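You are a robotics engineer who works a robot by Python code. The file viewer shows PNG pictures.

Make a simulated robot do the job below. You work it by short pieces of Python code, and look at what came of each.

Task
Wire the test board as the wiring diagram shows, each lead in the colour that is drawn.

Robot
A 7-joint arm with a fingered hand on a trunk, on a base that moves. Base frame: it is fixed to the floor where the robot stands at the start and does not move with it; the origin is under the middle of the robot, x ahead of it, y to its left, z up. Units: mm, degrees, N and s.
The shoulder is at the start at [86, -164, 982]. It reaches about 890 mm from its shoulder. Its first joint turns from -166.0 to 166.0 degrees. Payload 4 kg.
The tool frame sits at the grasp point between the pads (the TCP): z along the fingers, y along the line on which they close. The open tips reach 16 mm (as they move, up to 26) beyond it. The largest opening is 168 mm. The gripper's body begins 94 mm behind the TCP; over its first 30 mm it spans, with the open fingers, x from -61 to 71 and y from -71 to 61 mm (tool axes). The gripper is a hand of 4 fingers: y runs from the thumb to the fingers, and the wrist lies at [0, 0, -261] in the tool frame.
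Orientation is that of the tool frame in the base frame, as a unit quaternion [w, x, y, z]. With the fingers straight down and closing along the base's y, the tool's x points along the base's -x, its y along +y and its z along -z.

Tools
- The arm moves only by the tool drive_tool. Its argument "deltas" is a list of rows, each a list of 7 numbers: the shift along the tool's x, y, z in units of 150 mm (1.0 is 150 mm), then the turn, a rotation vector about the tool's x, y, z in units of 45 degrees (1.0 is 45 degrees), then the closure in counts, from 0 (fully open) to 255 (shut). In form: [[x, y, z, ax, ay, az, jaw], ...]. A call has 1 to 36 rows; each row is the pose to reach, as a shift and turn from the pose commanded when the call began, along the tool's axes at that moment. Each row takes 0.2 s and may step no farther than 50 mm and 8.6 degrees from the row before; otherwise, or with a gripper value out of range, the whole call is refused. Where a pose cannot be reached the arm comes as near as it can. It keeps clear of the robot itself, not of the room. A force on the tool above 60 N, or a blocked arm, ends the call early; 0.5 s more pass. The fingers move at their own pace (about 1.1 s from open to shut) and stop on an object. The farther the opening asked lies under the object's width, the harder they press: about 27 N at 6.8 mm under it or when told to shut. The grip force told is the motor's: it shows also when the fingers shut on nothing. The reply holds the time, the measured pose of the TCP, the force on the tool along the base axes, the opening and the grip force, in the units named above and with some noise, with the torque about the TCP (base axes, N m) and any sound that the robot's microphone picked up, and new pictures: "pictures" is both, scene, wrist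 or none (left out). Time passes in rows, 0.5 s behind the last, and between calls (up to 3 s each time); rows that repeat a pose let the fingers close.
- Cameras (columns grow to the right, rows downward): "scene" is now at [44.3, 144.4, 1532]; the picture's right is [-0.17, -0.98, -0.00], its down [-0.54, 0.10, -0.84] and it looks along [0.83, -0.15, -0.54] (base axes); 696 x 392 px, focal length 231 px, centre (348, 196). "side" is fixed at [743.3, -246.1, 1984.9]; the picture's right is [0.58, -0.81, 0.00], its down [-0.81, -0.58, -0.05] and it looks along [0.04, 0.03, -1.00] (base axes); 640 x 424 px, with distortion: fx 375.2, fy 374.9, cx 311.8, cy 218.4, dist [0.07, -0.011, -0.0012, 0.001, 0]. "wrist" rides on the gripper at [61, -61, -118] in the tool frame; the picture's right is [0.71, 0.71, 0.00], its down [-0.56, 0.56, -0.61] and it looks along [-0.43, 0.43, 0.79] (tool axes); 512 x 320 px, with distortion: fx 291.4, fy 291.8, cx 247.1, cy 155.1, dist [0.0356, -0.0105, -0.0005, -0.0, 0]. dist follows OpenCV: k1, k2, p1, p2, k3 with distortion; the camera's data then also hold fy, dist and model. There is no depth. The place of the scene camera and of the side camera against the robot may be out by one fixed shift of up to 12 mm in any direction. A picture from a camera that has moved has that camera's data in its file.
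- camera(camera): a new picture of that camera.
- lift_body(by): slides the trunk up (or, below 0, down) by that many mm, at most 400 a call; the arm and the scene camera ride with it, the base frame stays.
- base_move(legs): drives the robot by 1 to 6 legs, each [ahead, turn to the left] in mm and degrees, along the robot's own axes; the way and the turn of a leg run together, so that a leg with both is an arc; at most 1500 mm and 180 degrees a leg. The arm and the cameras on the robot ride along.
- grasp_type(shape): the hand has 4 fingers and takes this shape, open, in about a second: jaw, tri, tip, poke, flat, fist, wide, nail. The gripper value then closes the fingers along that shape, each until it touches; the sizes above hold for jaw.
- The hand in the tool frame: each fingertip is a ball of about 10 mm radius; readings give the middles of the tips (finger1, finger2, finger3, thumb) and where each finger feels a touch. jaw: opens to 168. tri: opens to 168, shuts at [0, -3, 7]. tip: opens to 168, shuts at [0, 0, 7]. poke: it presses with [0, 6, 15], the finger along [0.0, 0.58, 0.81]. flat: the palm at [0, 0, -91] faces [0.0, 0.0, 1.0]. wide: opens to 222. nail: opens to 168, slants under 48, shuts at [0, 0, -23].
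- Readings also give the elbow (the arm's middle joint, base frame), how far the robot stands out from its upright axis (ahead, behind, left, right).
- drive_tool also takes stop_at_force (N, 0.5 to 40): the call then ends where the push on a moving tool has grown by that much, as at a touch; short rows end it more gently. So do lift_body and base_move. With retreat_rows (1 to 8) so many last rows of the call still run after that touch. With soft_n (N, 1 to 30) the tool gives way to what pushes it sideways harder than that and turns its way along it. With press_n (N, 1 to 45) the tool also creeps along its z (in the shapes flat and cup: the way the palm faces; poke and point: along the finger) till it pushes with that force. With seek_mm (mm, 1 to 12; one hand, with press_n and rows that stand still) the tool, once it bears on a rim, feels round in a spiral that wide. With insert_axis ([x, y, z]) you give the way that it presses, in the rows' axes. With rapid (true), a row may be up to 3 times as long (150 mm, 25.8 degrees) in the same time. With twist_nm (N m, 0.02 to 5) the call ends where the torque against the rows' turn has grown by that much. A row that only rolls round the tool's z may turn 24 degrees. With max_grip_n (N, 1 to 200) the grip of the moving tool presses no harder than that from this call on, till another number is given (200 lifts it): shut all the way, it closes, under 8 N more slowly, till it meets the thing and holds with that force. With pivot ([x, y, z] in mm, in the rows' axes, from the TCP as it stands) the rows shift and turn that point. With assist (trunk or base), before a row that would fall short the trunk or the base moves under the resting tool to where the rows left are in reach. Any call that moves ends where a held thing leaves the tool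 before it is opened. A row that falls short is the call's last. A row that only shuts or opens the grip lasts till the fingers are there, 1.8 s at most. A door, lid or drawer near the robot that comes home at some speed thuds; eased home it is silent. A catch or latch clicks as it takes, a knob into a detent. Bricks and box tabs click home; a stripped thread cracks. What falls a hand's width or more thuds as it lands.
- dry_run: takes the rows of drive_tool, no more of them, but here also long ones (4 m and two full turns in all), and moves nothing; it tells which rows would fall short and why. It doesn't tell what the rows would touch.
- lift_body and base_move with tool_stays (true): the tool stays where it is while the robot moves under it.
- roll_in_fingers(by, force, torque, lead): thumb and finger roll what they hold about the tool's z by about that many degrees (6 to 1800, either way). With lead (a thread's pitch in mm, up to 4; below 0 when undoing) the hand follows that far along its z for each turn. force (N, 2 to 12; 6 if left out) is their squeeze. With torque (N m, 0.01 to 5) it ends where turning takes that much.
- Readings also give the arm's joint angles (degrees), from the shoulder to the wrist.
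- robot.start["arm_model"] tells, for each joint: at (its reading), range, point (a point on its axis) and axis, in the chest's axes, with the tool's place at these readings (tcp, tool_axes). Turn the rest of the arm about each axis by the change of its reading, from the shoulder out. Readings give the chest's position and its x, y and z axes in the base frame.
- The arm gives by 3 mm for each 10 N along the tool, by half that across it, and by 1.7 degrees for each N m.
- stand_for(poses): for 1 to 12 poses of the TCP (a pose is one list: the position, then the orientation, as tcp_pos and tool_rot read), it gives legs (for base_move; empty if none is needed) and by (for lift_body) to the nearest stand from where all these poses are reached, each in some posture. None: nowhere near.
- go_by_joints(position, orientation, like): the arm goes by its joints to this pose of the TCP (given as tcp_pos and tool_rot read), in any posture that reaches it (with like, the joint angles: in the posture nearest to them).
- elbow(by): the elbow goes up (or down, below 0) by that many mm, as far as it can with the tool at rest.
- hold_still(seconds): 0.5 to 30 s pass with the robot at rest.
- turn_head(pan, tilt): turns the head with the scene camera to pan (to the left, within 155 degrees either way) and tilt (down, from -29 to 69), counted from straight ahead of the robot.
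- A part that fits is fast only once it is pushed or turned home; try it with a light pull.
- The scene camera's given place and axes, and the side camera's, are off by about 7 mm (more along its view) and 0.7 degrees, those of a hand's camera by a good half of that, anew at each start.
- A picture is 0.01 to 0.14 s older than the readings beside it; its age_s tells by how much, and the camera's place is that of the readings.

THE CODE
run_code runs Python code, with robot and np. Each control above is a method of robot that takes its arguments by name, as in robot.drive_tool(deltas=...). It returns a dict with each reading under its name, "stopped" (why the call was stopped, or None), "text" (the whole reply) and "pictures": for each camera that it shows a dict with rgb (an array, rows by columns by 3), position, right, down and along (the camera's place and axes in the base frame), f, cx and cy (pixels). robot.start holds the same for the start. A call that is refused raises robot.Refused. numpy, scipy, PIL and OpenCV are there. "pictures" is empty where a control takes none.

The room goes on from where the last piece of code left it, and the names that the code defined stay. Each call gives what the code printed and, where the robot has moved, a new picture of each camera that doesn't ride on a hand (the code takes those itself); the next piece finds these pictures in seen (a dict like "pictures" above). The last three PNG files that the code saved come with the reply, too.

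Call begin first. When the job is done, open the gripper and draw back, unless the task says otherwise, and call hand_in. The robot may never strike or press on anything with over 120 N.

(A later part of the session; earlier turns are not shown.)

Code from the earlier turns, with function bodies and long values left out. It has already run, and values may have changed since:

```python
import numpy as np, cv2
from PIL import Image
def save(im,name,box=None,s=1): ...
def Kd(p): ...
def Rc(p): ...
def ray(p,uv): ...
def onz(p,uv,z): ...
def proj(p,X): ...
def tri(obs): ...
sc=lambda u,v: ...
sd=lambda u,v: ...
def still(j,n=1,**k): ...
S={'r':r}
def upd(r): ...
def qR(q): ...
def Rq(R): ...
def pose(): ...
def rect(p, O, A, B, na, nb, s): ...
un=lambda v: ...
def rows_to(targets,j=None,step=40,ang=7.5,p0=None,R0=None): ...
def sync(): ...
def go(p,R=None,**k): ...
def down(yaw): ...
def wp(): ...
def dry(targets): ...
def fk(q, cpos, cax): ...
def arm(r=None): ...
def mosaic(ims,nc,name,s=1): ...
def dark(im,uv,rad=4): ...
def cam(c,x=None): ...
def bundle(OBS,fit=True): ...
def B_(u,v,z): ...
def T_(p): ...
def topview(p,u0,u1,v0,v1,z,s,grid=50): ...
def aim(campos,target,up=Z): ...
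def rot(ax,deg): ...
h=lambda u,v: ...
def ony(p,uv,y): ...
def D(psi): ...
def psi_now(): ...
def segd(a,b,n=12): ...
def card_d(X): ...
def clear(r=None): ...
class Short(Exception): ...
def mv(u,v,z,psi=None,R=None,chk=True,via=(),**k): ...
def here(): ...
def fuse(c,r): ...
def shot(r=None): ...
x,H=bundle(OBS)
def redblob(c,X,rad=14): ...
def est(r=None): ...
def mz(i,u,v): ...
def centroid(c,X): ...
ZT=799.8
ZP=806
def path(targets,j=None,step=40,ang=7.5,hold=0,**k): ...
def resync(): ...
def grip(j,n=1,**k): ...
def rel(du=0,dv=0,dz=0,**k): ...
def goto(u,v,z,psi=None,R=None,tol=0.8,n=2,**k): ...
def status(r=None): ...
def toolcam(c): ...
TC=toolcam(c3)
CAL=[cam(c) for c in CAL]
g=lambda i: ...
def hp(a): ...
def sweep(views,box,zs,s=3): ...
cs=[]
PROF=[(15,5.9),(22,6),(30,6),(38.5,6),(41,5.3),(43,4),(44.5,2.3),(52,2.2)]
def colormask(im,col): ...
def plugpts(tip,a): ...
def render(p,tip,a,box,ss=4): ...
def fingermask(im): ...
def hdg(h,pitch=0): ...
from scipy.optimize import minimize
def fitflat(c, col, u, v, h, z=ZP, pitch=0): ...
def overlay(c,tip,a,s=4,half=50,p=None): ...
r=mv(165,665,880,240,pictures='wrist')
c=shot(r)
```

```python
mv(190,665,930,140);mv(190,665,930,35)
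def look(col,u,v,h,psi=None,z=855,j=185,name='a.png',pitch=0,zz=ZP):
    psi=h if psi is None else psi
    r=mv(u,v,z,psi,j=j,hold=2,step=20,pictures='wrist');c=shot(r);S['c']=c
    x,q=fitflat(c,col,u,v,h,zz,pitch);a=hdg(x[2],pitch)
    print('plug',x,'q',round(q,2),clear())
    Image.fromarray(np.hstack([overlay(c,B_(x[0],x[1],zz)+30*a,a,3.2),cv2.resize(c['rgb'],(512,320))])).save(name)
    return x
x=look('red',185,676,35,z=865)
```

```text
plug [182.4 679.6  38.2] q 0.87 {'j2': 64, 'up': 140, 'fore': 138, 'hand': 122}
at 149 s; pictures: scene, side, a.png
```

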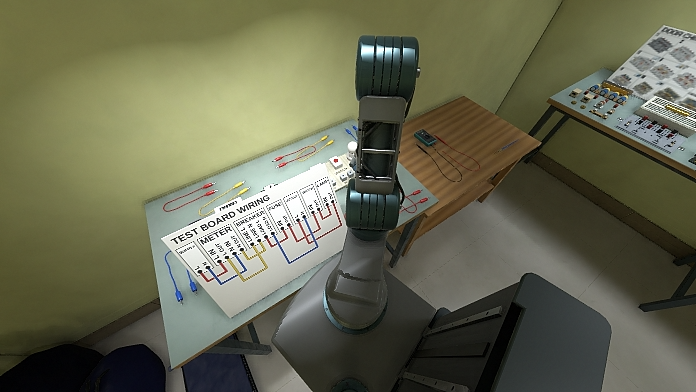

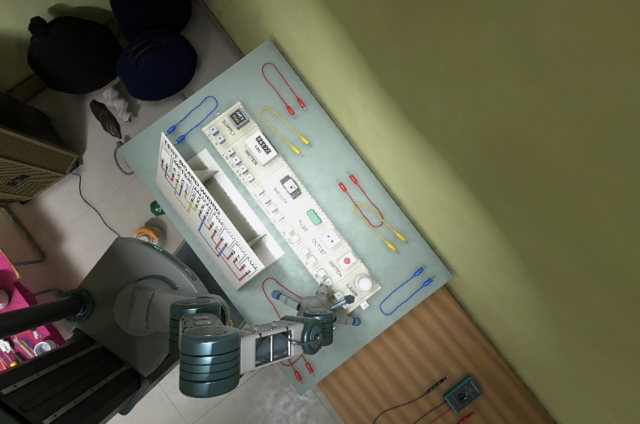

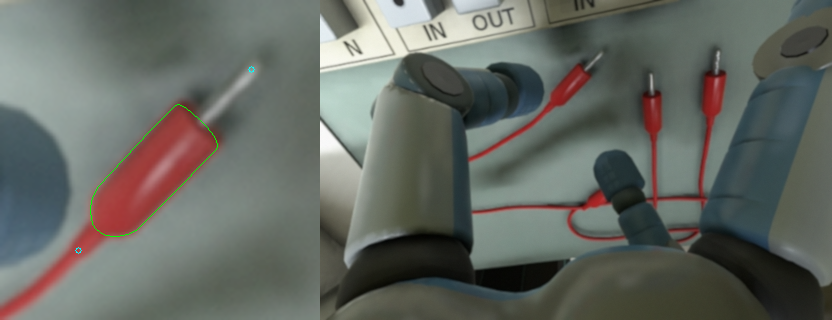

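```python
def pick(x,psi=None,s=30.5,j=214,zt=ZT,force=8,lift=30,pitch=0):
    a=T_(hdg(x[2]));g=np.array([x[0],x[1],0])-(s-30)*a
    psi=x[2] if psi is None else psi
    goto(g[0],g[1],zt+30,psi,j=j,step=15,hold=1)
    r=mv(g[0],g[1],zt+15,chk=False,step=3,stop_at_force=2.5);z=est()[2]
    if z>zt+21: print('touched early',z);status();raise Short('early')
    for i in range(4):
        r=grip(255,3,max_grip_n=force)
        if r['grip_force']>force*.5:break
    status()
    rel(dz=6,step=3);r=rel(dz=lift-6,step=8,pictures='wrist');resync();status()
    if r['finger_gap']<5: raise Short('missed')
    return shot(r)
def crop(c,s=2.5,box=(180,50,340,210)):
    im=cv2.resize(c['rgb'][box[1]:box[3],box[0]:box[2]],None,fx=s,fy=s,interpolation=cv2.INTER_CUBIC)
    return (255*(im/255.)**0.75).astype(np.uint8)
c1=pick(x,lift=50)
CR=np.array([245.5,760.1]) # rear right corner of block 18
r=goto(CR[0]+1.5,CR[1]+1.5,868,45,step=12,pictures='wrist');c2=shot(r)
r=goto(CR[0]+1.5,CR[1]+1.5,856,45,step=12,pictures='wrist');c3=shot(r);status()
mosaic([crop(c) for c in (c1,c2,c3)],3,'a.png')
Image.fromarray(topview(c3,200,290,720,800,834,6,10)).save('b.png')
```

```text
stopped: stopped in row 5: the force on the tool changed by as much as was asked; the commanded pose now lies on the ro | at [183.8 679.6 817.5] F [0.4 1.  1.5]
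at [184.  679.2 817.3] gap 6.7 grip 5.1 F [-0.6  0.4  2.2] tips [0.0, 14.2, 6.6] [-0.2, -11.1, 5.7] touch [[110.4, -4.2, 1.8], [-0.6, 6.7, 8.7], None, [-0.3, -4.7, 9.6]] 
at [184.1 679.3 866.5] gap 6.3 grip 5.1 F [-0.1  0.8 -0.3] tips [-0.3, 13.0, 7.2] [-0.1, -10.8, 7.5] touch [None, [0.4, 7.1, 9.2], None, [-0.8, -4.5, 9.1]] 
at [246.6 761.7 856.7] gap 5.3 grip 4.6 F [-0.7 -0.2  0.2] tips [-0.3, 13.0, 7.2] [0.1, -12.0, 7.2] touch [None, [-0.3, 5.9, 9.3], None, [-0.6, -5.7, 10.0]]
at 162 s; pictures: scene, side, a.png, b.png
```

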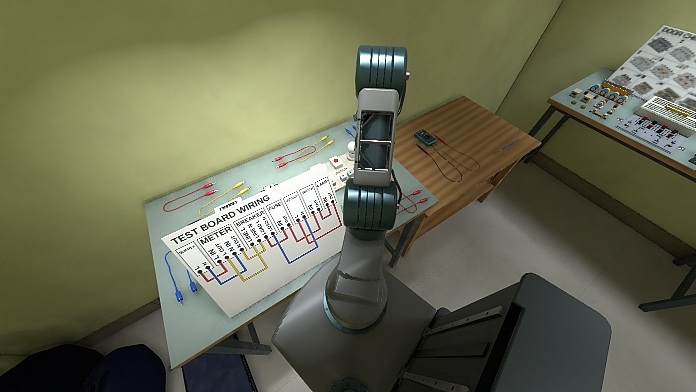

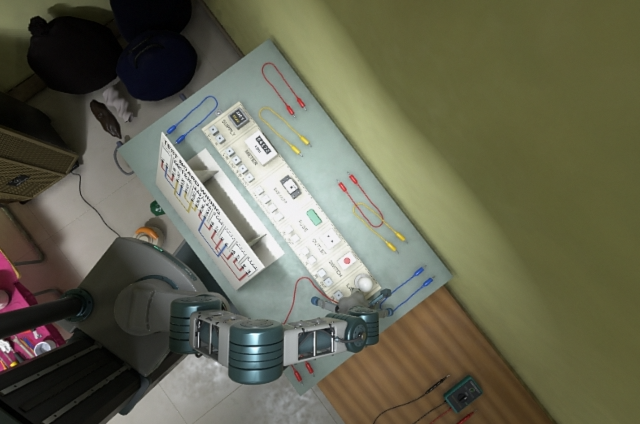

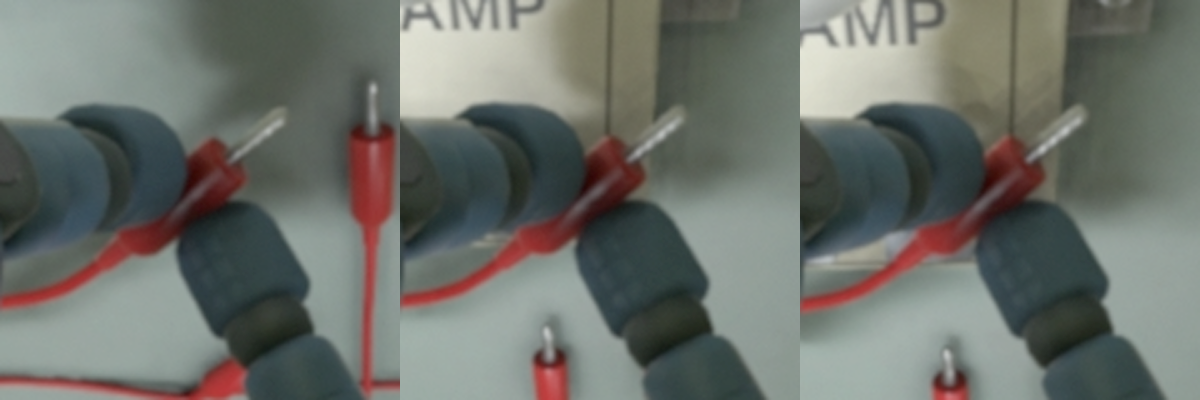

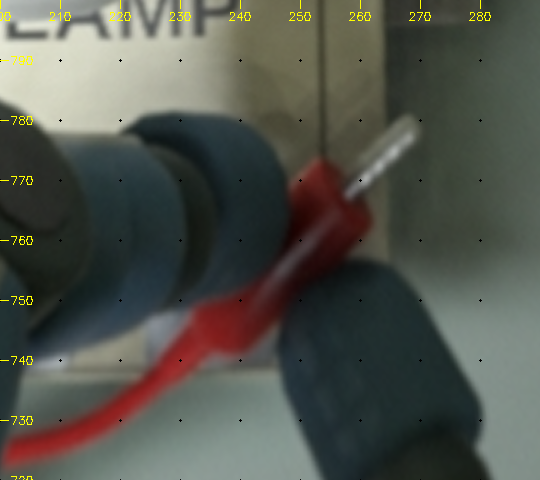

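```python
r=upd(robot.hold_still(seconds=1));F0=T_(r['mean force']);cs=[]
rel(dz=-2)
for i in range(8):
    r=rel(dz=-1.5,hold=2,pictures='wrist');F=T_(r['mean force'])-F0;cs.append(shot(r))
    print(est(),F,r['finger_gap'],r['fingertips'][1],r['fingertips'][3],r.get('touch'))
    if F[2]>9 or est()[2]<846:break
mosaic([crop(c,2) for c in cs],4,'a.png')
```

```text
[246.3 762.  855.7] [0.5 0.  4.9] 5.6 [-0.2, 12.7, 6.9] [0.1, -12.0, 7.2] [None, [-0.4, 5.9, 9.0], None, [0.8, -5.5, 10.4]]
[246.6 761.8 855.1] [-0.8  0.9  6.8] 6.2 [-0.2, 12.7, 6.9] [0.1, -12.0, 7.2] [None, [-0.1, 6.2, 9.1], None, [-0.2, -4.9, 9.0]]
  !! err 5.1 0.3 at [247.6 762.4 854.4] F [ 0.2  0.3 10.7]
[247.6 762.4 854.4] [-0.   0.8 10.8] 6.3 [-0.2, 12.7, 6.9] [0.3, -11.4, 7.7] [None, [0.5, 7.1, 9.2], None, [0.2, -4.3, 9.5]]
at 165 s; pictures: scene, side, a.png
```

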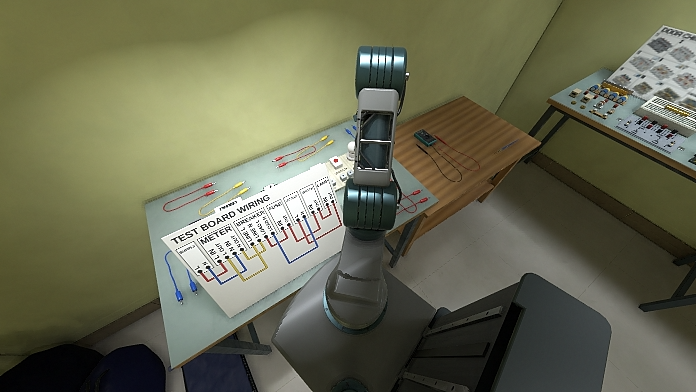

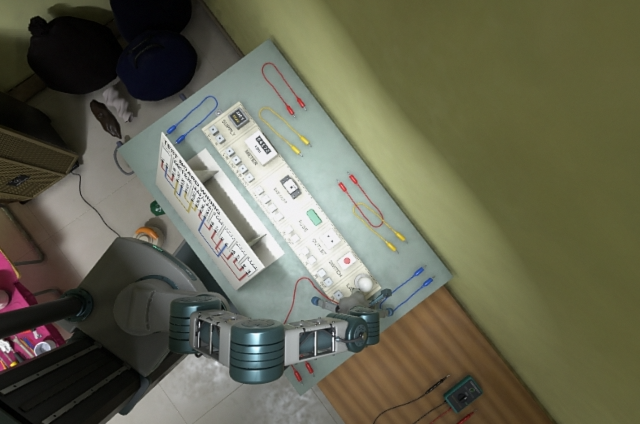

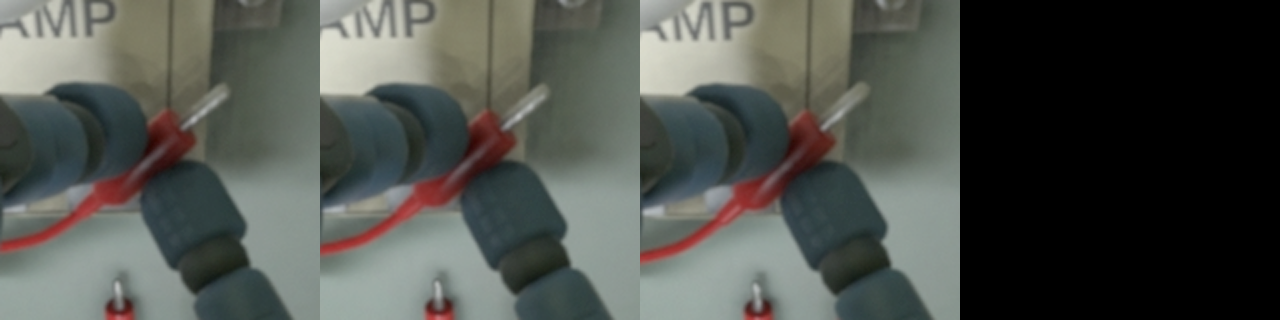

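```python
cs=[]
r=grip(255,4,max_grip_n=2.5,pictures='wrist');status();cs.append(shot(r))
for i in range(3):
    if est()[2]<850:break
    F=T_(r['mean force'])-F0
    r=rel(dz=-1.5 if F[2]<9 else 0,hold=2,pictures='wrist');cs.append(shot(r));status()
mosaic([crop(c,2) for c in cs],4,'a.png')
```

```text
at [247.7 762.4 854.4] gap 5.9 grip 2.2 F [ 0.   0.7 10.7] tips [-0.2, 12.7, 6.9] [0.5, -11.7, 6.6] touch [None, [0.3, 7.0, 9.1], None, [0.7, -4.7, 8.3]] 
  !! err 5.4 0.3 at [247.8 762.6 854.8] F [ 0.7  0.1 11.2]
at [247.8 762.6 854.8] gap 6.1 grip 2.1 F [ 0.2  1.  11.3] tips [-0.2, 12.7, 6.9] [0.5, -11.7, 6.6] touch [None, [-0.2, 6.6, 8.5], None, [-0.3, -5.3, 9.8]] 
  !! err 5.4 0.3 at [247.8 762.6 854.8] F [ 0.6  1.2 11.3]
at [247.8 762.6 854.8] gap 6.1 grip 2.7 F [ 0.5  1.  11. ] tips [-0.2, 12.7, 6.9] [0.5, -11.7, 6.6] touch [None, [-0.4, 7.4, 9.0], None, [0.9, -4.1, 8.5]] 
  !! err 5.4 0.3 at [247.8 762.6 854.8] F [ 0.4  2.5 11.8]
at [247.8 762.6 854.8] gap 6.1 grip 2.7 F [ 0.1  0.7 11.5] tips [-0.2, 12.7, 6.9] [0.5, -11.7, 6.6] touch [None, [0.1, 7.3, 8.6], None, [-0.2, -4.9, 9.6]]
at 169 s; pictures: scene, side, a.png
```

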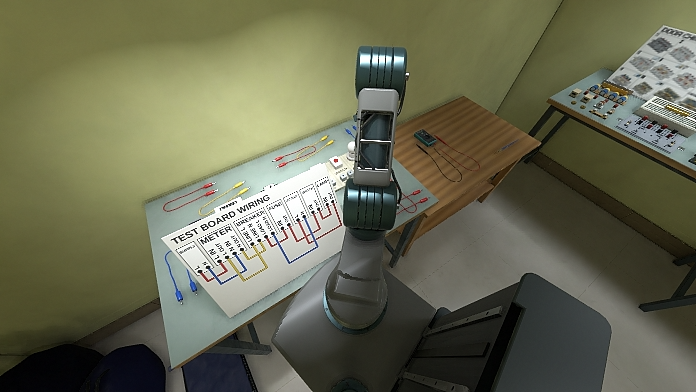

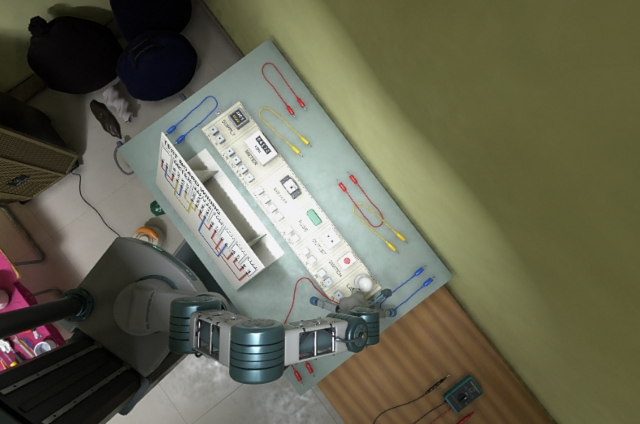

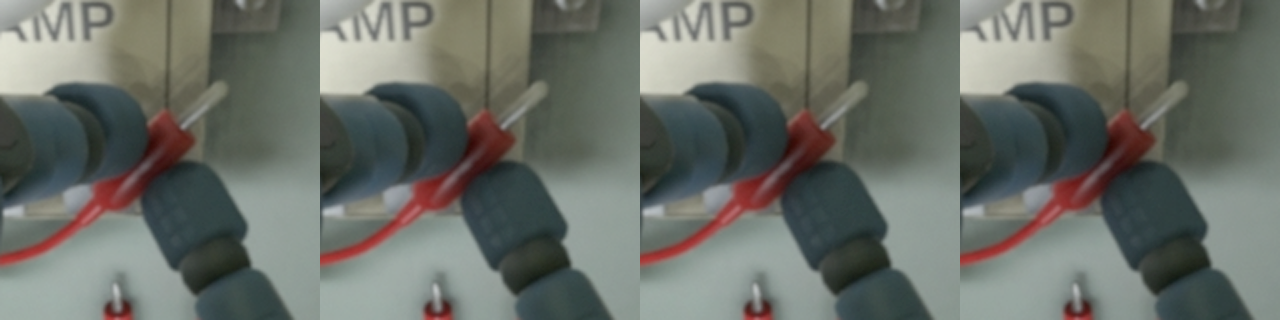

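```python
cs=[]
r=upd(robot.drive_tool(deltas=[[0,0,0,0,0,0,230]]*2+[[0,0,0,0,0,0,255]]*4,max_grip_n=12,pictures='wrist'));status();cs.append(shot(r))
r=grip(255,3,pictures='wrist');status();cs.append(shot(r))
mosaic([crop(c,3) for c in cs],2,'a.png')
```

```text
at [247.4 762.3 855.9] gap 9.1 grip 12.4 F [-0.1  0.1  0.6] tips [0.3, 12.7, 5.7] [-0.8, -10.6, 5.6] touch [None, [0.1, 5.7, 7.3], None, [-0.1, -4.7, 8.5]] 
at [247.4 762.3 855.9] gap 9.1 grip 12.0 F [-0.  -0.2  0.4] tips [0.3, 12.7, 5.7] [-0.8, -10.6, 5.6] touch [None, [-0.1, 6.1, 8.3], None, [0.1, -5.3, 7.8]]
at 173 s; pictures: scene, side, a.png
```

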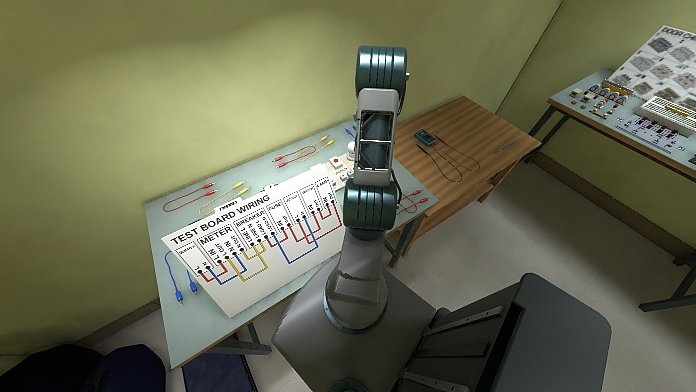

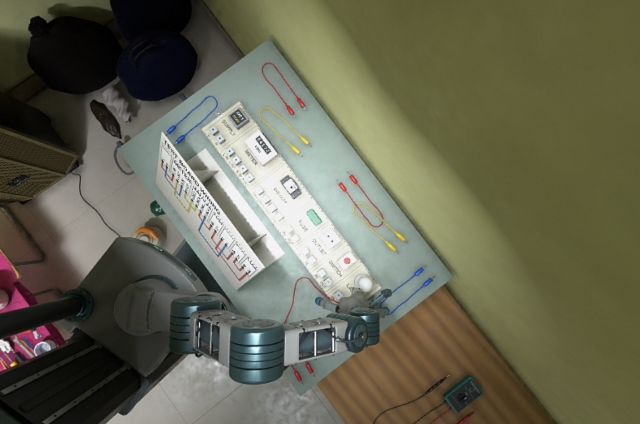

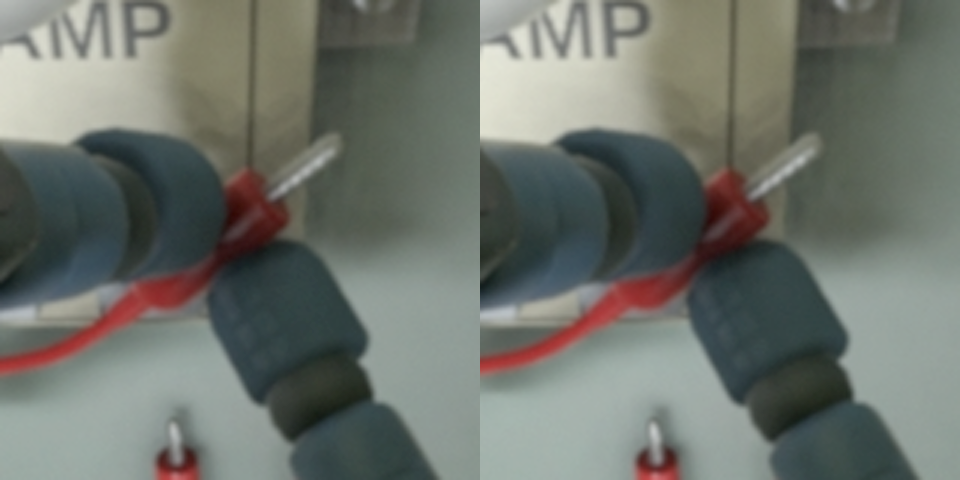

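```python
print(S['r']['text'])
resync();cs=[]
r=grip(228,2,pictures='wrist');status();cs.append(shot(r))
r=rel(dz=-5.5,step=2,hold=1,pictures='wrist');status();cs.append(shot(r))
mosaic([crop(c,3) for c in cs],2,'a.png')
```

```text
time_s: 173.1
tcp_pos: [654.0, -463.1, 855.2]
tool_rot: [0.002, 0.856, -0.517, 0.001]
force: [0.6, -0.3, 0.5]
mean force: [-0.2, 0.09, 0.38]
wrist_torque: [0.05, -0.01, -0.01]
finger_gap: 9.1
grip_force: 12.0
shape: tip
fingertips: [[96.5, -0.7, 4.9], [0.3, 12.7, 5.7], [-98.2, -0.2, 5.0], [-0.8, -10.6, 5.6]]
touch: [-, [-0.1, 6.1, 8.3], -, [0.1, -5.3, 7.8]]
joint angles: [59.9, -5.4, 32.3, 105.8, 0.0, 41.7, 97.5]
elbow: [526.6, -285.5, 1304.2]
joints allow a turn about the tool's z of: [80.0, -280.0]
trunk travel left (down, up): [-587.0, 3.0]
robot x, y, heading: [288.0, -0.6, -0.1]
stands out: [480.0, 255.0, 267.0, 562.0]
chest position: [286.9, -0.5, 1104.0]
chest axes: [[1.0, -0.0041, 0.0], [0.0041, 1.0, 0.0001], [0.0, -0.0001, 1.0]]
head pan, tilt: [-49.9, 54.9]
at [247.5 762.4 855.6] gap 19.3 grip 0.0 F [ 0.1 -0.2  0.1] tips [0.3, 18.0, 6.3] [0.4, -18.6, 5.7] touch None 
  !! err 6.6 0.1 at [247.  760.2 844.1] F [-0.4 -0.3  0.7]
at [247.  760.2 844.1] gap 19.8 grip 0.1 F [-0.4 -0.3  0.7] tips [0.3, 18.0, 6.3] [0.4, -18.6, 5.7] touch None
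at 176 s; pictures: scene, side, a.png
```

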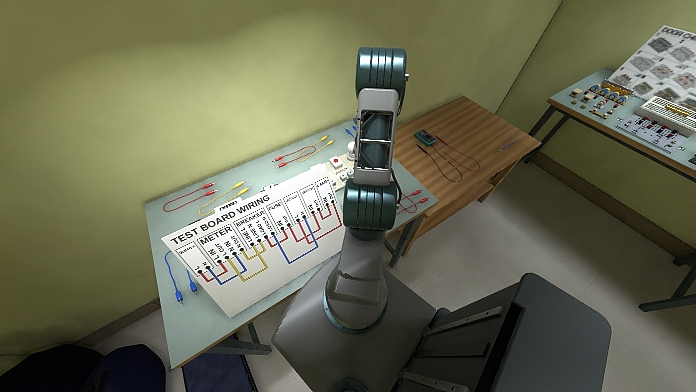

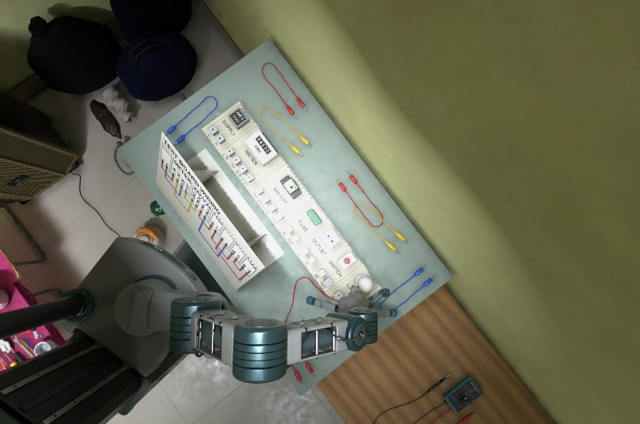

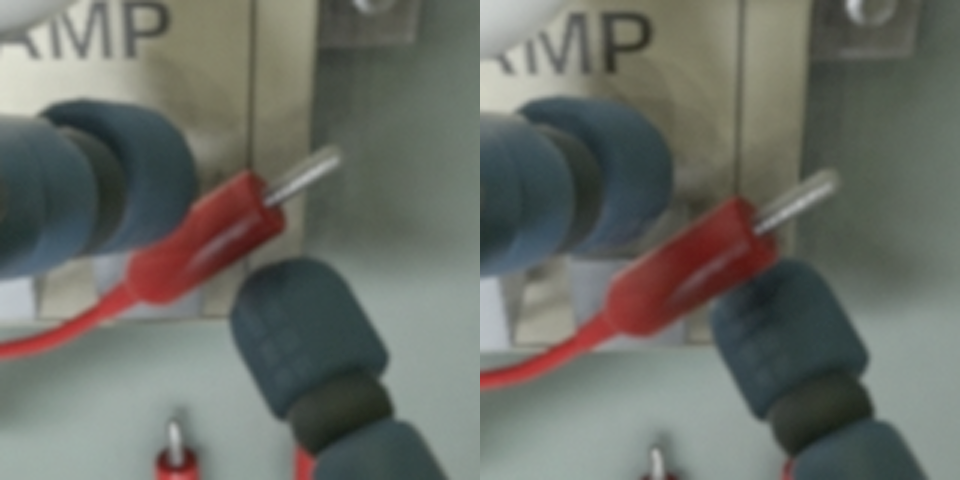

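```python
def status(r=None):
    r=r or S['r']
    print('at',est(r),'gap',r['finger_gap'],'grip',r['grip_force'],'F',T_(r.get('mean force',r['force'])),'tips',np.round(r['fingertips']).astype(int).tolist(),'touch',r.get('touch'),r.get('sound',''))
resync();cs=[]
r=mv(247.2,761.5,849,chk=False,step=2,hold=1,pictures='wrist');status();cs.append(shot(r))
for i in range(3):
    r=grip(255,3,max_grip_n=8,pictures='wrist');status()
cs.append(shot(r))
r=rel(dz=12,step=3,hold=1,pictures='wrist');status();cs.append(shot(r))
mosaic([crop(c,2.5) for c in cs],3,'a.png')
```

```text
at [247.8 761.3 849.3] gap 19.8 grip 0.1 F [-0.8 -0.6  0.8] tips [[124, 0, -11], [0, 18, 6], [-124, 0, -14], [0, -19, 6]] touch None 
at [247.7 761.1 848.8] gap 11.9 grip 8.4 F [ 0.1 -0.  -0.1] tips [[108, 1, 0], [0, 13, 6], [-107, 0, 0], [1, -13, 6]] touch [None, [0.7, 6.7, 5.4], None, [-0.6, -6.2, 5.0]] 
at [247.7 761.1 848.8] gap 11.9 grip 7.5 F [ 0.  -0.3  0.5] tips [[98, 0, 5], [0, 13, 6], [-98, 0, 5], [1, -13, 6]] touch [None, [1.3, 5.5, 5.0], None, [-1.3, -6.1, 5.5]] 
at [247.7 761.1 848.8] gap 11.9 grip 7.8 F [0.3 0.1 0. ] tips [[98, 0, 5], [0, 13, 6], [-98, 0, 5], [1, -13, 6]] touch [None, [1.6, 6.3, 4.7], None, [-1.3, -5.9, 4.8]] 
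at [246.4 761.9 861.3] gap 11.9 grip 8.1 F [-0.3 -0.2  0.3] tips [[98, 0, 5], [0, 13, 6], [-98, 0, 5], [1, -13, 6]] touch [None, [0.6, 6.8, 5.5], None, [-0.4, -5.8, 4.9]]
at 181 s; pictures: scene, side, a.png
```

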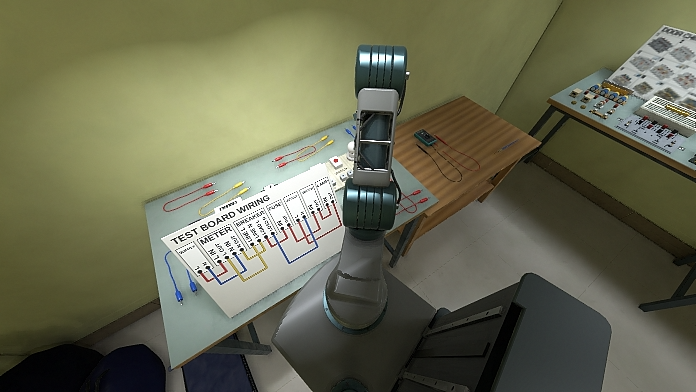

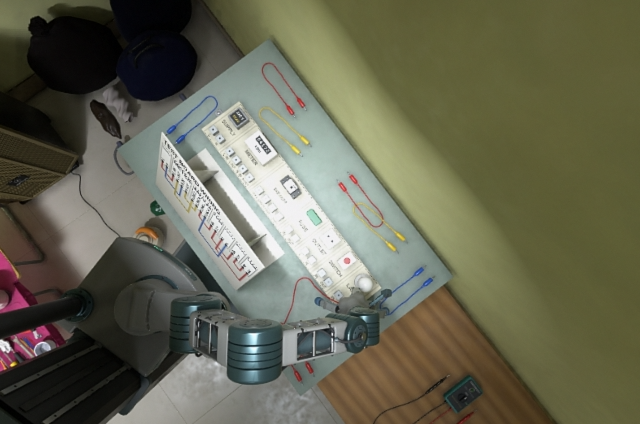

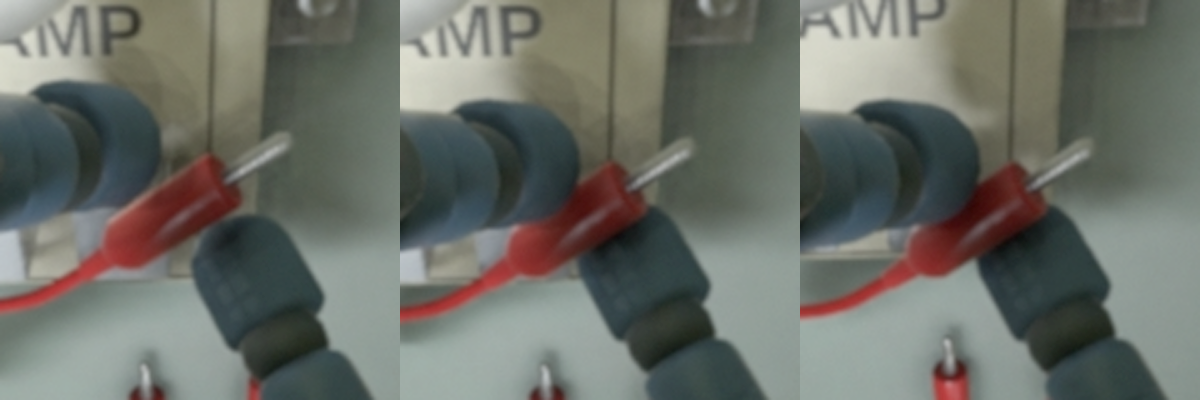

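```python
PROF=[(16,6),(22,6),(30,6),(40,6),(42.5,5.3),(44.5,4),(46,2.4),(54,2.2)]
def handpose(x):
    th,ph,s,o,y=x;th,ph=np.radians(th),np.radians(ph)
    a=np.array([np.cos(th)*np.cos(ph),np.sin(ph),np.sin(th)*np.cos(ph)]);n=np.array([-np.sin(th),0,np.cos(th)])
    return np.array([0,y,5.3])+o*n+s*a,a
def fithand(c,col,th,s=30,o=0,so=2.0,sp=10):
    box=(190,50,330,200);im=c['rgb']
    M=colormask(im,col)[box[1]:box[3],box[0]:box[2]]
    fm=(S['fm'] if col=='blue' else fingermask(im))
    Wt=1-cv2.dilate(fm.astype(np.uint8),np.ones((3,3),np.uint8))[box[1]:box[3],box[0]:box[2]]
    def f(x):
        t,a=handpose(x);m=render(TC,t,a,box)
        return -((2*M-1)*m*Wt).sum()/20+((x[3]-o)/so)**2*.5+(x[4]/.6)**2*.5+(x[1]/sp)**2*.5
    best=None
    for d in (-15,0,15):
        x0=np.array([th+d,0,s,o,0.])
        r=minimize(f,x0,method='Nelder-Mead',options=dict(initial_simplex=x0+np.vstack([np.zeros(5),np.diag([10,6,3,2,1])]),xatol=.2,fatol=.02,maxfev=500))
        if best is None or r.fun<best.fun:best=r
    return best.x
def handview(c,col,th,**k):
    x=fithand(c,col,th,**k);t,a=handpose(x);print('in hand th,yaw,s,off,y',x,'tip',t)
    return x,overlay(c,t,a,4,55,TC)
c=cs[-1];x,ov=handview(c,'red',0)
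print(onz(TC,(296,106),5),onz(TC,(222,155),5))
for j in [243,241,239]:
    r=grip(j,3,max_grip_n=200);status()
Image.fromarray(ov).save('a.png')
```

```text
in hand th,yaw,s,off,y [-3.9  4.1 28.1  0.9 -0.1] tip [28.   1.9  4.2]
[29.3  1.   5. ] [-18.2  -4.1   5. ]
at [246.4 761.8 861.3] gap 11.7 grip 14.2 F [-0.1 -0.1 -0.2] tips [[98, 1, 4], [0, 13, 6], [-98, 0, 5], [0, -13, 5]] touch [None, [-0.2, 5.1, 5.1], None, [0.3, -5.9, 4.1]] 
at [246.4 761.8 861.3] gap 11.9 grip 10.8 F [-0.2  0.   0. ] tips [[96, 0, 5], [0, 13, 6], [-98, 0, 5], [0, -13, 7]] touch [None, [0.7, 6.5, 3.5], None, [-1.3, -5.8, 3.7]] 
at [246.4 761.8 861.3] gap 10.8 grip 3.6 F [ 0.1  0.1 -0.1] tips [[101, 0, 4], [0, 14, 6], [-101, 0, 3], [0, -14, 6]] touch [None, [-0.1, 5.0, 6.3], None, [0.2, -5.6, 5.4]]
at 184 s; pictures: scene, side, a.png
```

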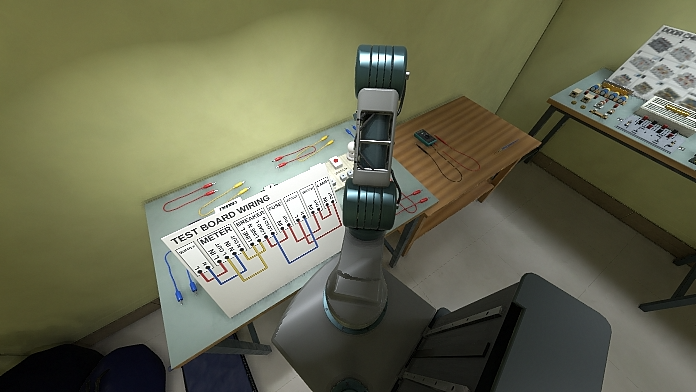

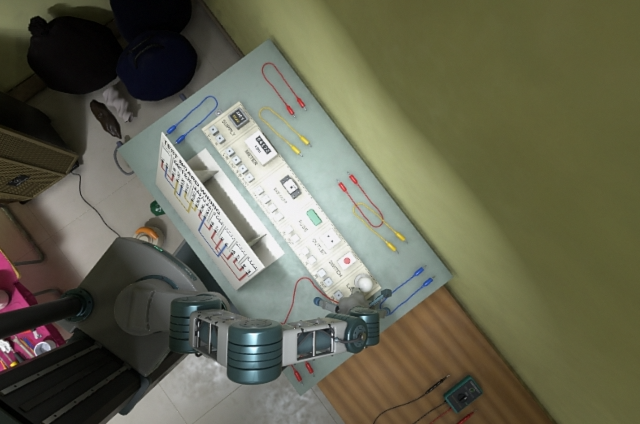

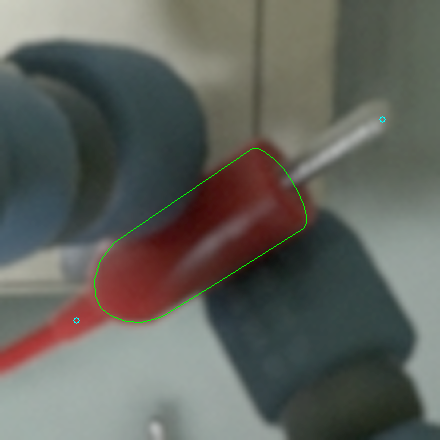

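```python
ZB=837.0;GZ=5.3
grip(255,2,max_grip_n=6);resync()
d=np.array([1,1])/np.sqrt(2);s0=10
def cornerpt(C,d,zt,th,s0):
    t=np.radians(th);a=s0*np.cos(t)+6*np.sin(t);h=6*np.cos(t)-s0*np.sin(t)
    return np.r_[C+a*d,zt+h+GZ]
p=cornerpt(CR,d,ZB,0,s0)
goto(p[0],p[1],p[2]+4,45,step=5);cs=[]
for th in [0,12,24,36]:
    r=mv(*cornerpt(CR,d,ZB,th,s0),chk=False,step=1.5,hold=2,pictures='wrist');status();c=shot(r)
    x,ov=handview(c,'red',th);cs.append(ov)
    if T_(r['mean force'])[2]>7:break
mosaic(cs,4,'a.png',.8)
```

```text
at [253.2 768.1 847.5] gap 11.4 grip 5.3 F [ 0.4  0.4 -0.1] tips [[97, 0, 6], [0, 13, 6], [-97, 0, 5], [0, -13, 6]] touch [None, [0.2, 5.7, 5.0], None, [-0.8, -6.4, 5.2]] 
in hand th,yaw,s,off,y [-1.8  4.1 27.9  1.2 -0.1] tip [27.9  1.9  5.6]
at [252.5 767.5 846.4] gap 11.3 grip 6.3 F [-0.3 -2.3  2.9] tips [[97, 0, 6], [0, 13, 6], [-97, 0, 5], [0, -13, 6]] touch [None, [0.2, 5.6, 4.8], None, [0.0, -5.5, 4.9]] 
in hand th,yaw,s,off,y [ 4.1  4.4 28.1  0.8 -0.1] tip [27.9  2.1  8.1]
at [254.1 768.  844.9] gap 11.3 grip 6.2 F [-0.9 -3.4  5.1] tips [[97, 0, 6], [0, 13, 6], [-97, 0, 5], [0, -13, 6]] touch [None, [0.2, 6.1, 4.7], None, [7.5, -56.8, -36.0]] 
in hand th,yaw,s,off,y [ 9.3  4.7 28.3  0.6 -0. ] tip [27.7  2.3 10.5]
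at [255.4 767.6 842.6] gap 10.9 grip 6.0 F [-0.4 -4.7  6.3] tips [[97, 0, 6], [0, 11, 5], [-97, 0, 5], [0, -13, 6]] touch [None, [1.5, 5.1, 2.8], None, [6.9, -56.9, -36.1]] 
in hand th,yaw,s,off,y [13.3  4.3 28.2 -0.8  0.2] tip [27.5  2.3 11. ]
at 192 s; pictures: scene, side, a.png
```

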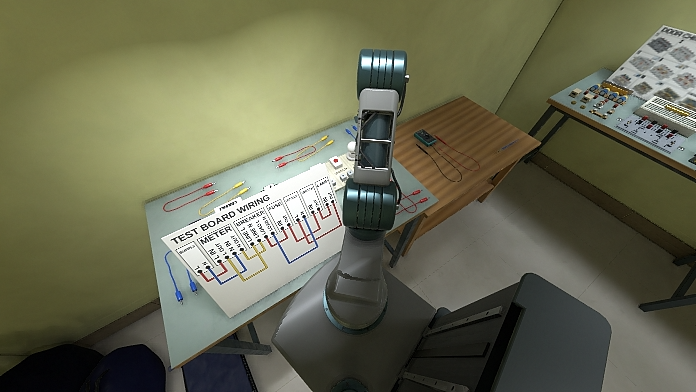

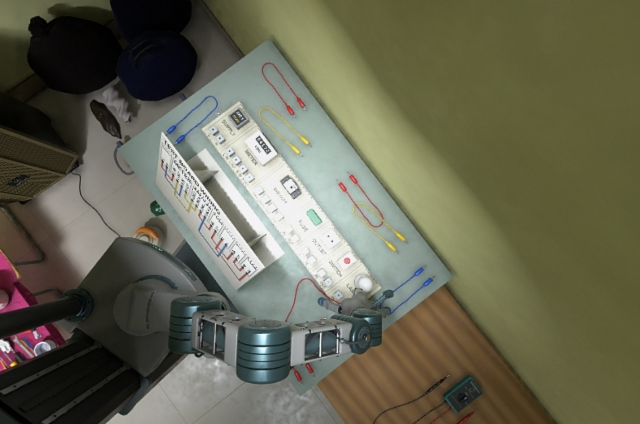

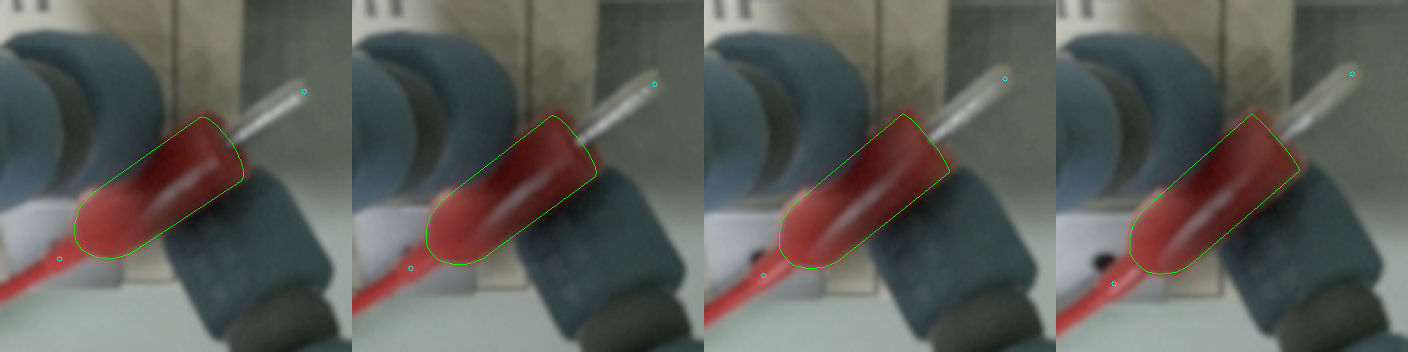

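```python
r=rel(du=3,dv=-4,dz=8,step=3);status()
r=rel(du=5,dv=-25,dz=25,step=8,pictures='wrist');status();resync();c=shot(r)
x,ov=handview(c,'red',15)
Image.fromarray(np.hstack([cv2.resize(ov,(320,320)),c['rgb']])).save('a.png')
# bulb centre from calibration views
for ob in [[(1,636,113),(2,985,50),(6,909,451),(7,1141,432),(8,59,716),(9,403,703)]]:
    X,e=tri([(CAL[i],(u-340*(i%4)+90,v-280*(i//4))) for i,u,v in ob]);print(T_(X),e, 'r',30/291*np.linalg.norm(X-CAL[1]['position']))
```

```text
at [256.3 765.2 849.4] gap 10.2 grip 6.0 F [ 0.2 -0.   0.1] tips [[100, 0, 5], [0, 13, 6], [-100, 0, 4], [0, -13, 6]] touch [None, [0.1, 6.6, 3.1], None, [0.6, -4.8, 3.0]] 
at [264.1 739.9 875.1] gap 10.8 grip 5.6 F [0.5 0.4 0.6] tips [[98, 0, 5], [0, 12, 5], [-98, 0, 5], [0, -13, 6]] touch [None, [0.3, 4.9, 2.7], None, [0.2, -4.8, 1.7]] 
in hand th,yaw,s,off,y [19.2  7.7 28.2 -1.1  0.2] tip [26.8  3.9 13.4]
[215.7 830.8 869.8] [3.4 2.8 1.9 1.4 1.  1.1] r 26.756947592420353
at 195 s; pictures: scene, side, a.png
```

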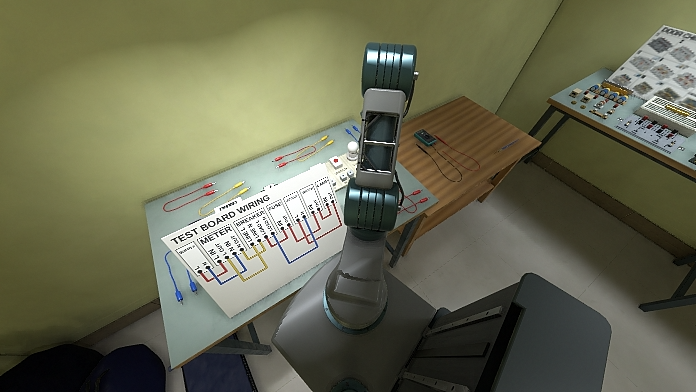

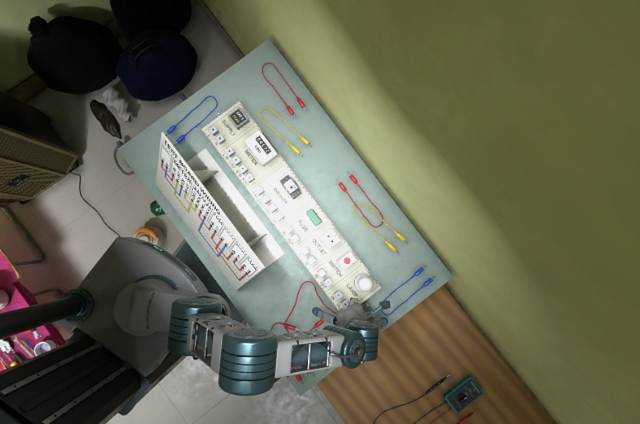

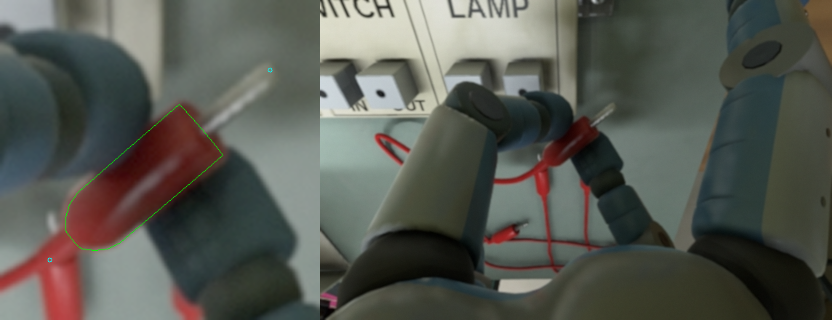

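```python
mv(230,700,885,70,step=15,ang=6)
mv(100,730,885,90,step=15,ang=6)
r=goto(45,768,862,90,step=15,pictures='wrist');c=shot(r);status();print(clear())
x,ov=handview(c,'red',20)
r=goto(45,770,845,90,step=6)
r=grip(255,4,max_grip_n=4.5);F0=T_(r['mean force'])
for i in range(8):
    r=rel(dv=1.5,hold=3,pictures='wrist');F=T_(r['mean force'])-F0
    if F[1]<-1.8:break
status();c2=shot(r);x,ov2=handview(c2,'red',20)
Image.fromarray(np.hstack([cv2.resize(ov2,(320,320)),c['rgb'],c2['rgb']])).save('a.png')
```

```text
at [ 43.7 768.3 862.9] gap 10.8 grip 5.9 F [0.1 0.  0.1] tips [[98, 0, 5], [0, 12, 5], [-98, 0, 5], [0, -12, 4]] touch [None, [0.0, 5.1, 3.1], None, [-0.5, -4.8, 1.9]] 
{'j2': 42, 'up': 118, 'fore': 85, 'hand': 67}
in hand th,yaw,s,off,y [ 1.5  0.9 27.6 -1.3  0.3] tip [27.6  0.7  4.7]
at [ 45.3 783.1 845.6] gap 10.0 grip 4.8 F [-0.6  0.   0.1] tips [[104, 0, 2], [0, 13, 6], [-104, 0, 1], [0, -12, 5]] touch [None, [0.4, 5.3, 2.7], None, [-0.3, -5.3, 3.4]] 
in hand th,yaw,s,off,y [ 5.5  2.5 27.5 -1.3  0.3] tip [27.5  1.5  6.7]
at 211 s; pictures: scene, side, a.png
```

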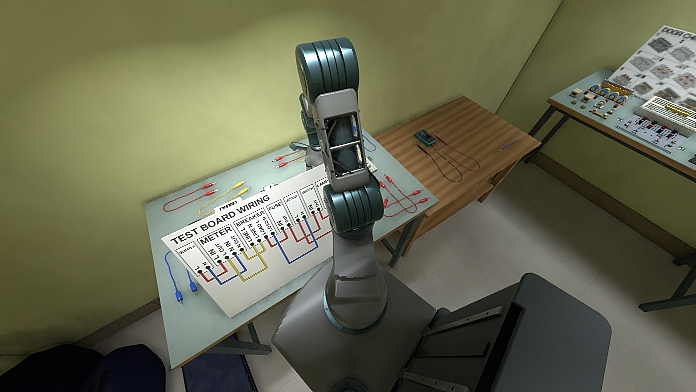

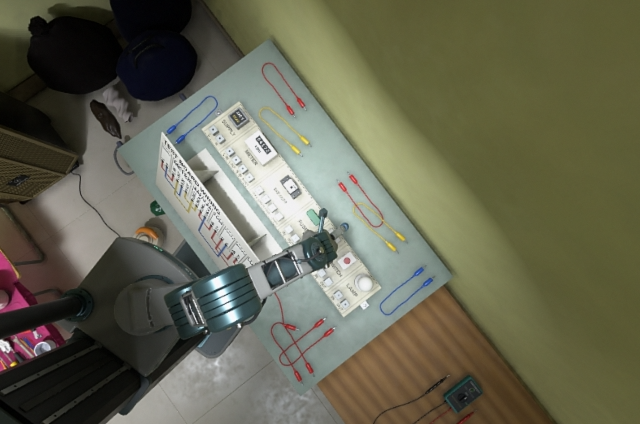

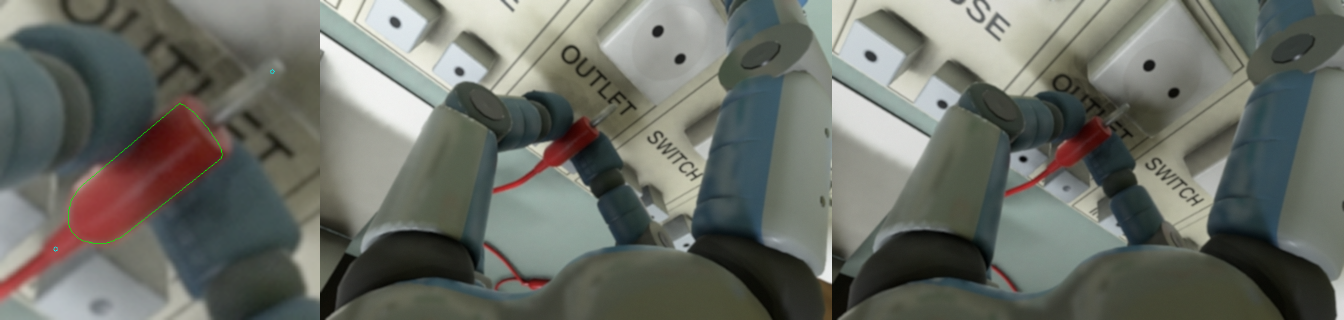

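```python
for a,b,d_ in [((657-320,31),(1148-832,66),(7,1329,434)),((679-320,59),(1174-832,93),(7,1310,438))]:
    print(a)
A1=tri([(c,dark(c['rgb'],(337,31))),(c2,dark(c2['rgb'],(316,66))),(CAL[7],dark(CAL[7]['rgb'],(1329-1020+90,434-280),2)),(CAL[9],dark(CAL[9]['rgb'],(555-340+90,731-560),2))])
print(T_(A1[0]),A1[1])
zo=A1[0][2]
Image.fromarray(np.hstack([topview(c,0,100,770,870,zo,6,10),topview(c2,0,100,770,870,zo,6,10)])).save('a.png')
for k,uv in [(11,(870-832,57)),(12,(942-832,104)),(13,(1023-832,159))]:
    print(k,T_(onz(c2,dark(c2['rgb'],uv),837)))
print(T_(tri([(c,dark(c['rgb'],(394-320,22))),(c2,dark(c2['rgb'],(38,57))),(CAL[9],dark(CAL[9]['rgb'],(639-340+90,701-560),2))])[0]))
print([T_(h) for h in H.values()])
```

```text
(337, 31)
(359, 59)
[ 39.1 829.6 836.4] [0.3 0.4 1.  1.2]
11 [-50.2 747.4 837. ]
12 [-17.7 747.9 837. ]
13 [ 31.7 748.4 837. ]
[-46.  745.  823.9]
[array([ 65.7, 747.1, 833.4]), array([116.6, 747.3, 834.6]), array([150.2, 748. , 834.3]), array([200.3, 748.6, 834.5]), array([234.4, 749.1, 834.2])]
at 211 s; pictures: a.png
```

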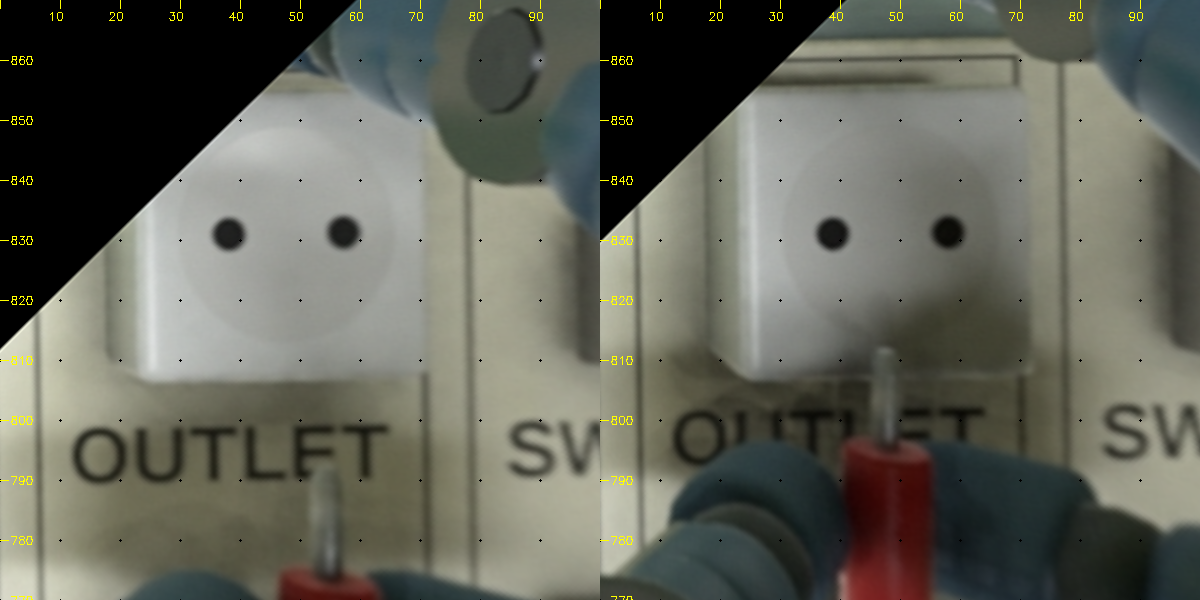

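```python
resync()
rel(dv=-8,step=3)
r=goto(48,775.5,837.5,90,step=3,hold=3);status();F0=T_(S['r'].get('mean force',[0,0,0]))*0
for i in range(8):
    r=rel(dv=1.2,hold=3,pictures='wrist');F=T_(r['mean force'])-F0
    if F[1]<-2.5:break
status();c2=shot(r);x,ov2=handview(c2,'red',10)
Image.fromarray(np.hstack([cv2.resize(ov2,(320,320)),c2['rgb']])).save('a.png')
```

```text
at [ 47.1 774.8 838.3] gap 10.0 grip 3.9 F [ 0.1  0.3 -0.3] tips [[104, 0, 2], [0, 13, 6], [-104, 0, 1], [0, -12, 5]] touch [None, [0.1, 4.9, 2.8], None, [0.1, -4.9, 2.5]] 
at [ 47.6 777.  837.4] gap 10.0 grip 5.5 F [ 0.1 -2.7 -0.2] tips [[104, 0, 2], [0, 13, 6], [-104, 0, 1], [0, -12, 5]] touch [None, [0.1, 4.7, 3.1], None, [0.0, -4.9, 2.8]] 
in hand th,yaw,s,off,y [ 5.3  2.2 26.9 -1.3  0.3] tip [26.9  1.3  6.5]
at 217 s; pictures: scene, side, a.png
```

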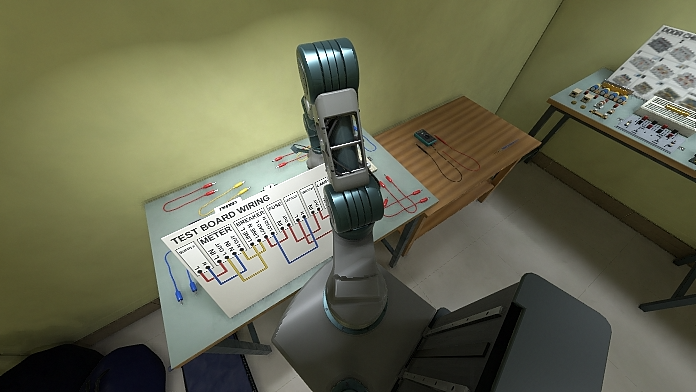

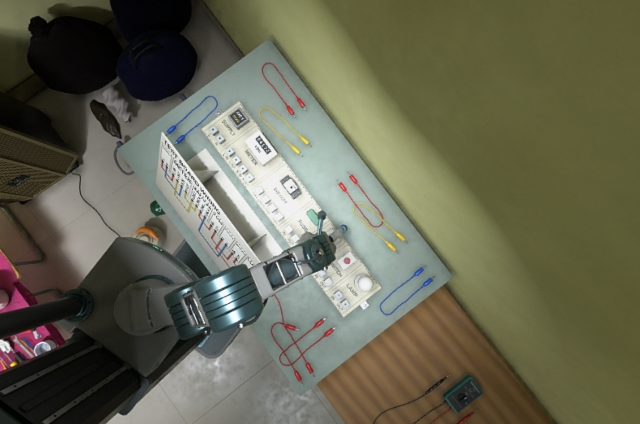

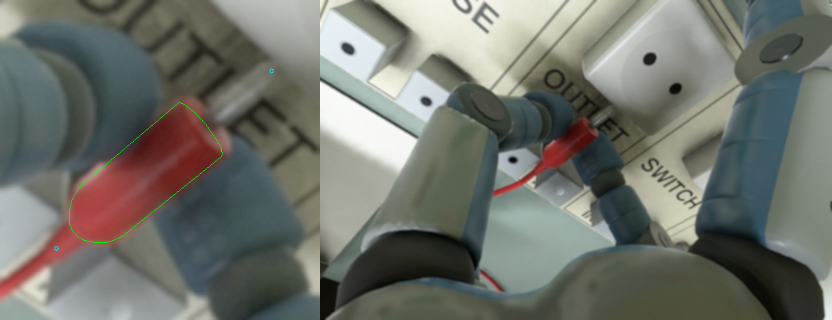

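```python
p0=here().copy();L=28;t0=np.radians(7);cs=[];ex=0.5
for th in [12,18,24,31,38,45]:
    t=np.radians(th)
    r=mv(*(p0+[0,L*(np.cos(t0)-np.cos(t))+ex,L*(np.sin(t)-np.sin(t0))]),chk=False,step=1.5,hold=3,pictures='wrist');F=T_(r['mean force'])
    print(th,round(ex,1),est(),F,r['finger_gap'],r.get('touch'));c=shot(r);x,ov=handview(c,'red',th);cs.append(ov)
    ex+=np.clip((3.5+F[1])/2.5,-.5,1)
    if F[1]>-0.6 or F[1]<-9 or r['finger_gap']<8:break
mosaic(cs,3,'a.png',.8)
```

```text
12 0.5 [ 48.  779.9 840. ] [-0.2 -1.4 -0.1] 7.4 [None, [2.2, 5.3, 0.9], None, [0.5, -3.8, 2.6]]
in hand th,yaw,s,off,y [16.2  2.8 24.3 -2.4  0.4] tip [24.   1.6  9.8]
at 218 s; pictures: scene, side, a.png
```

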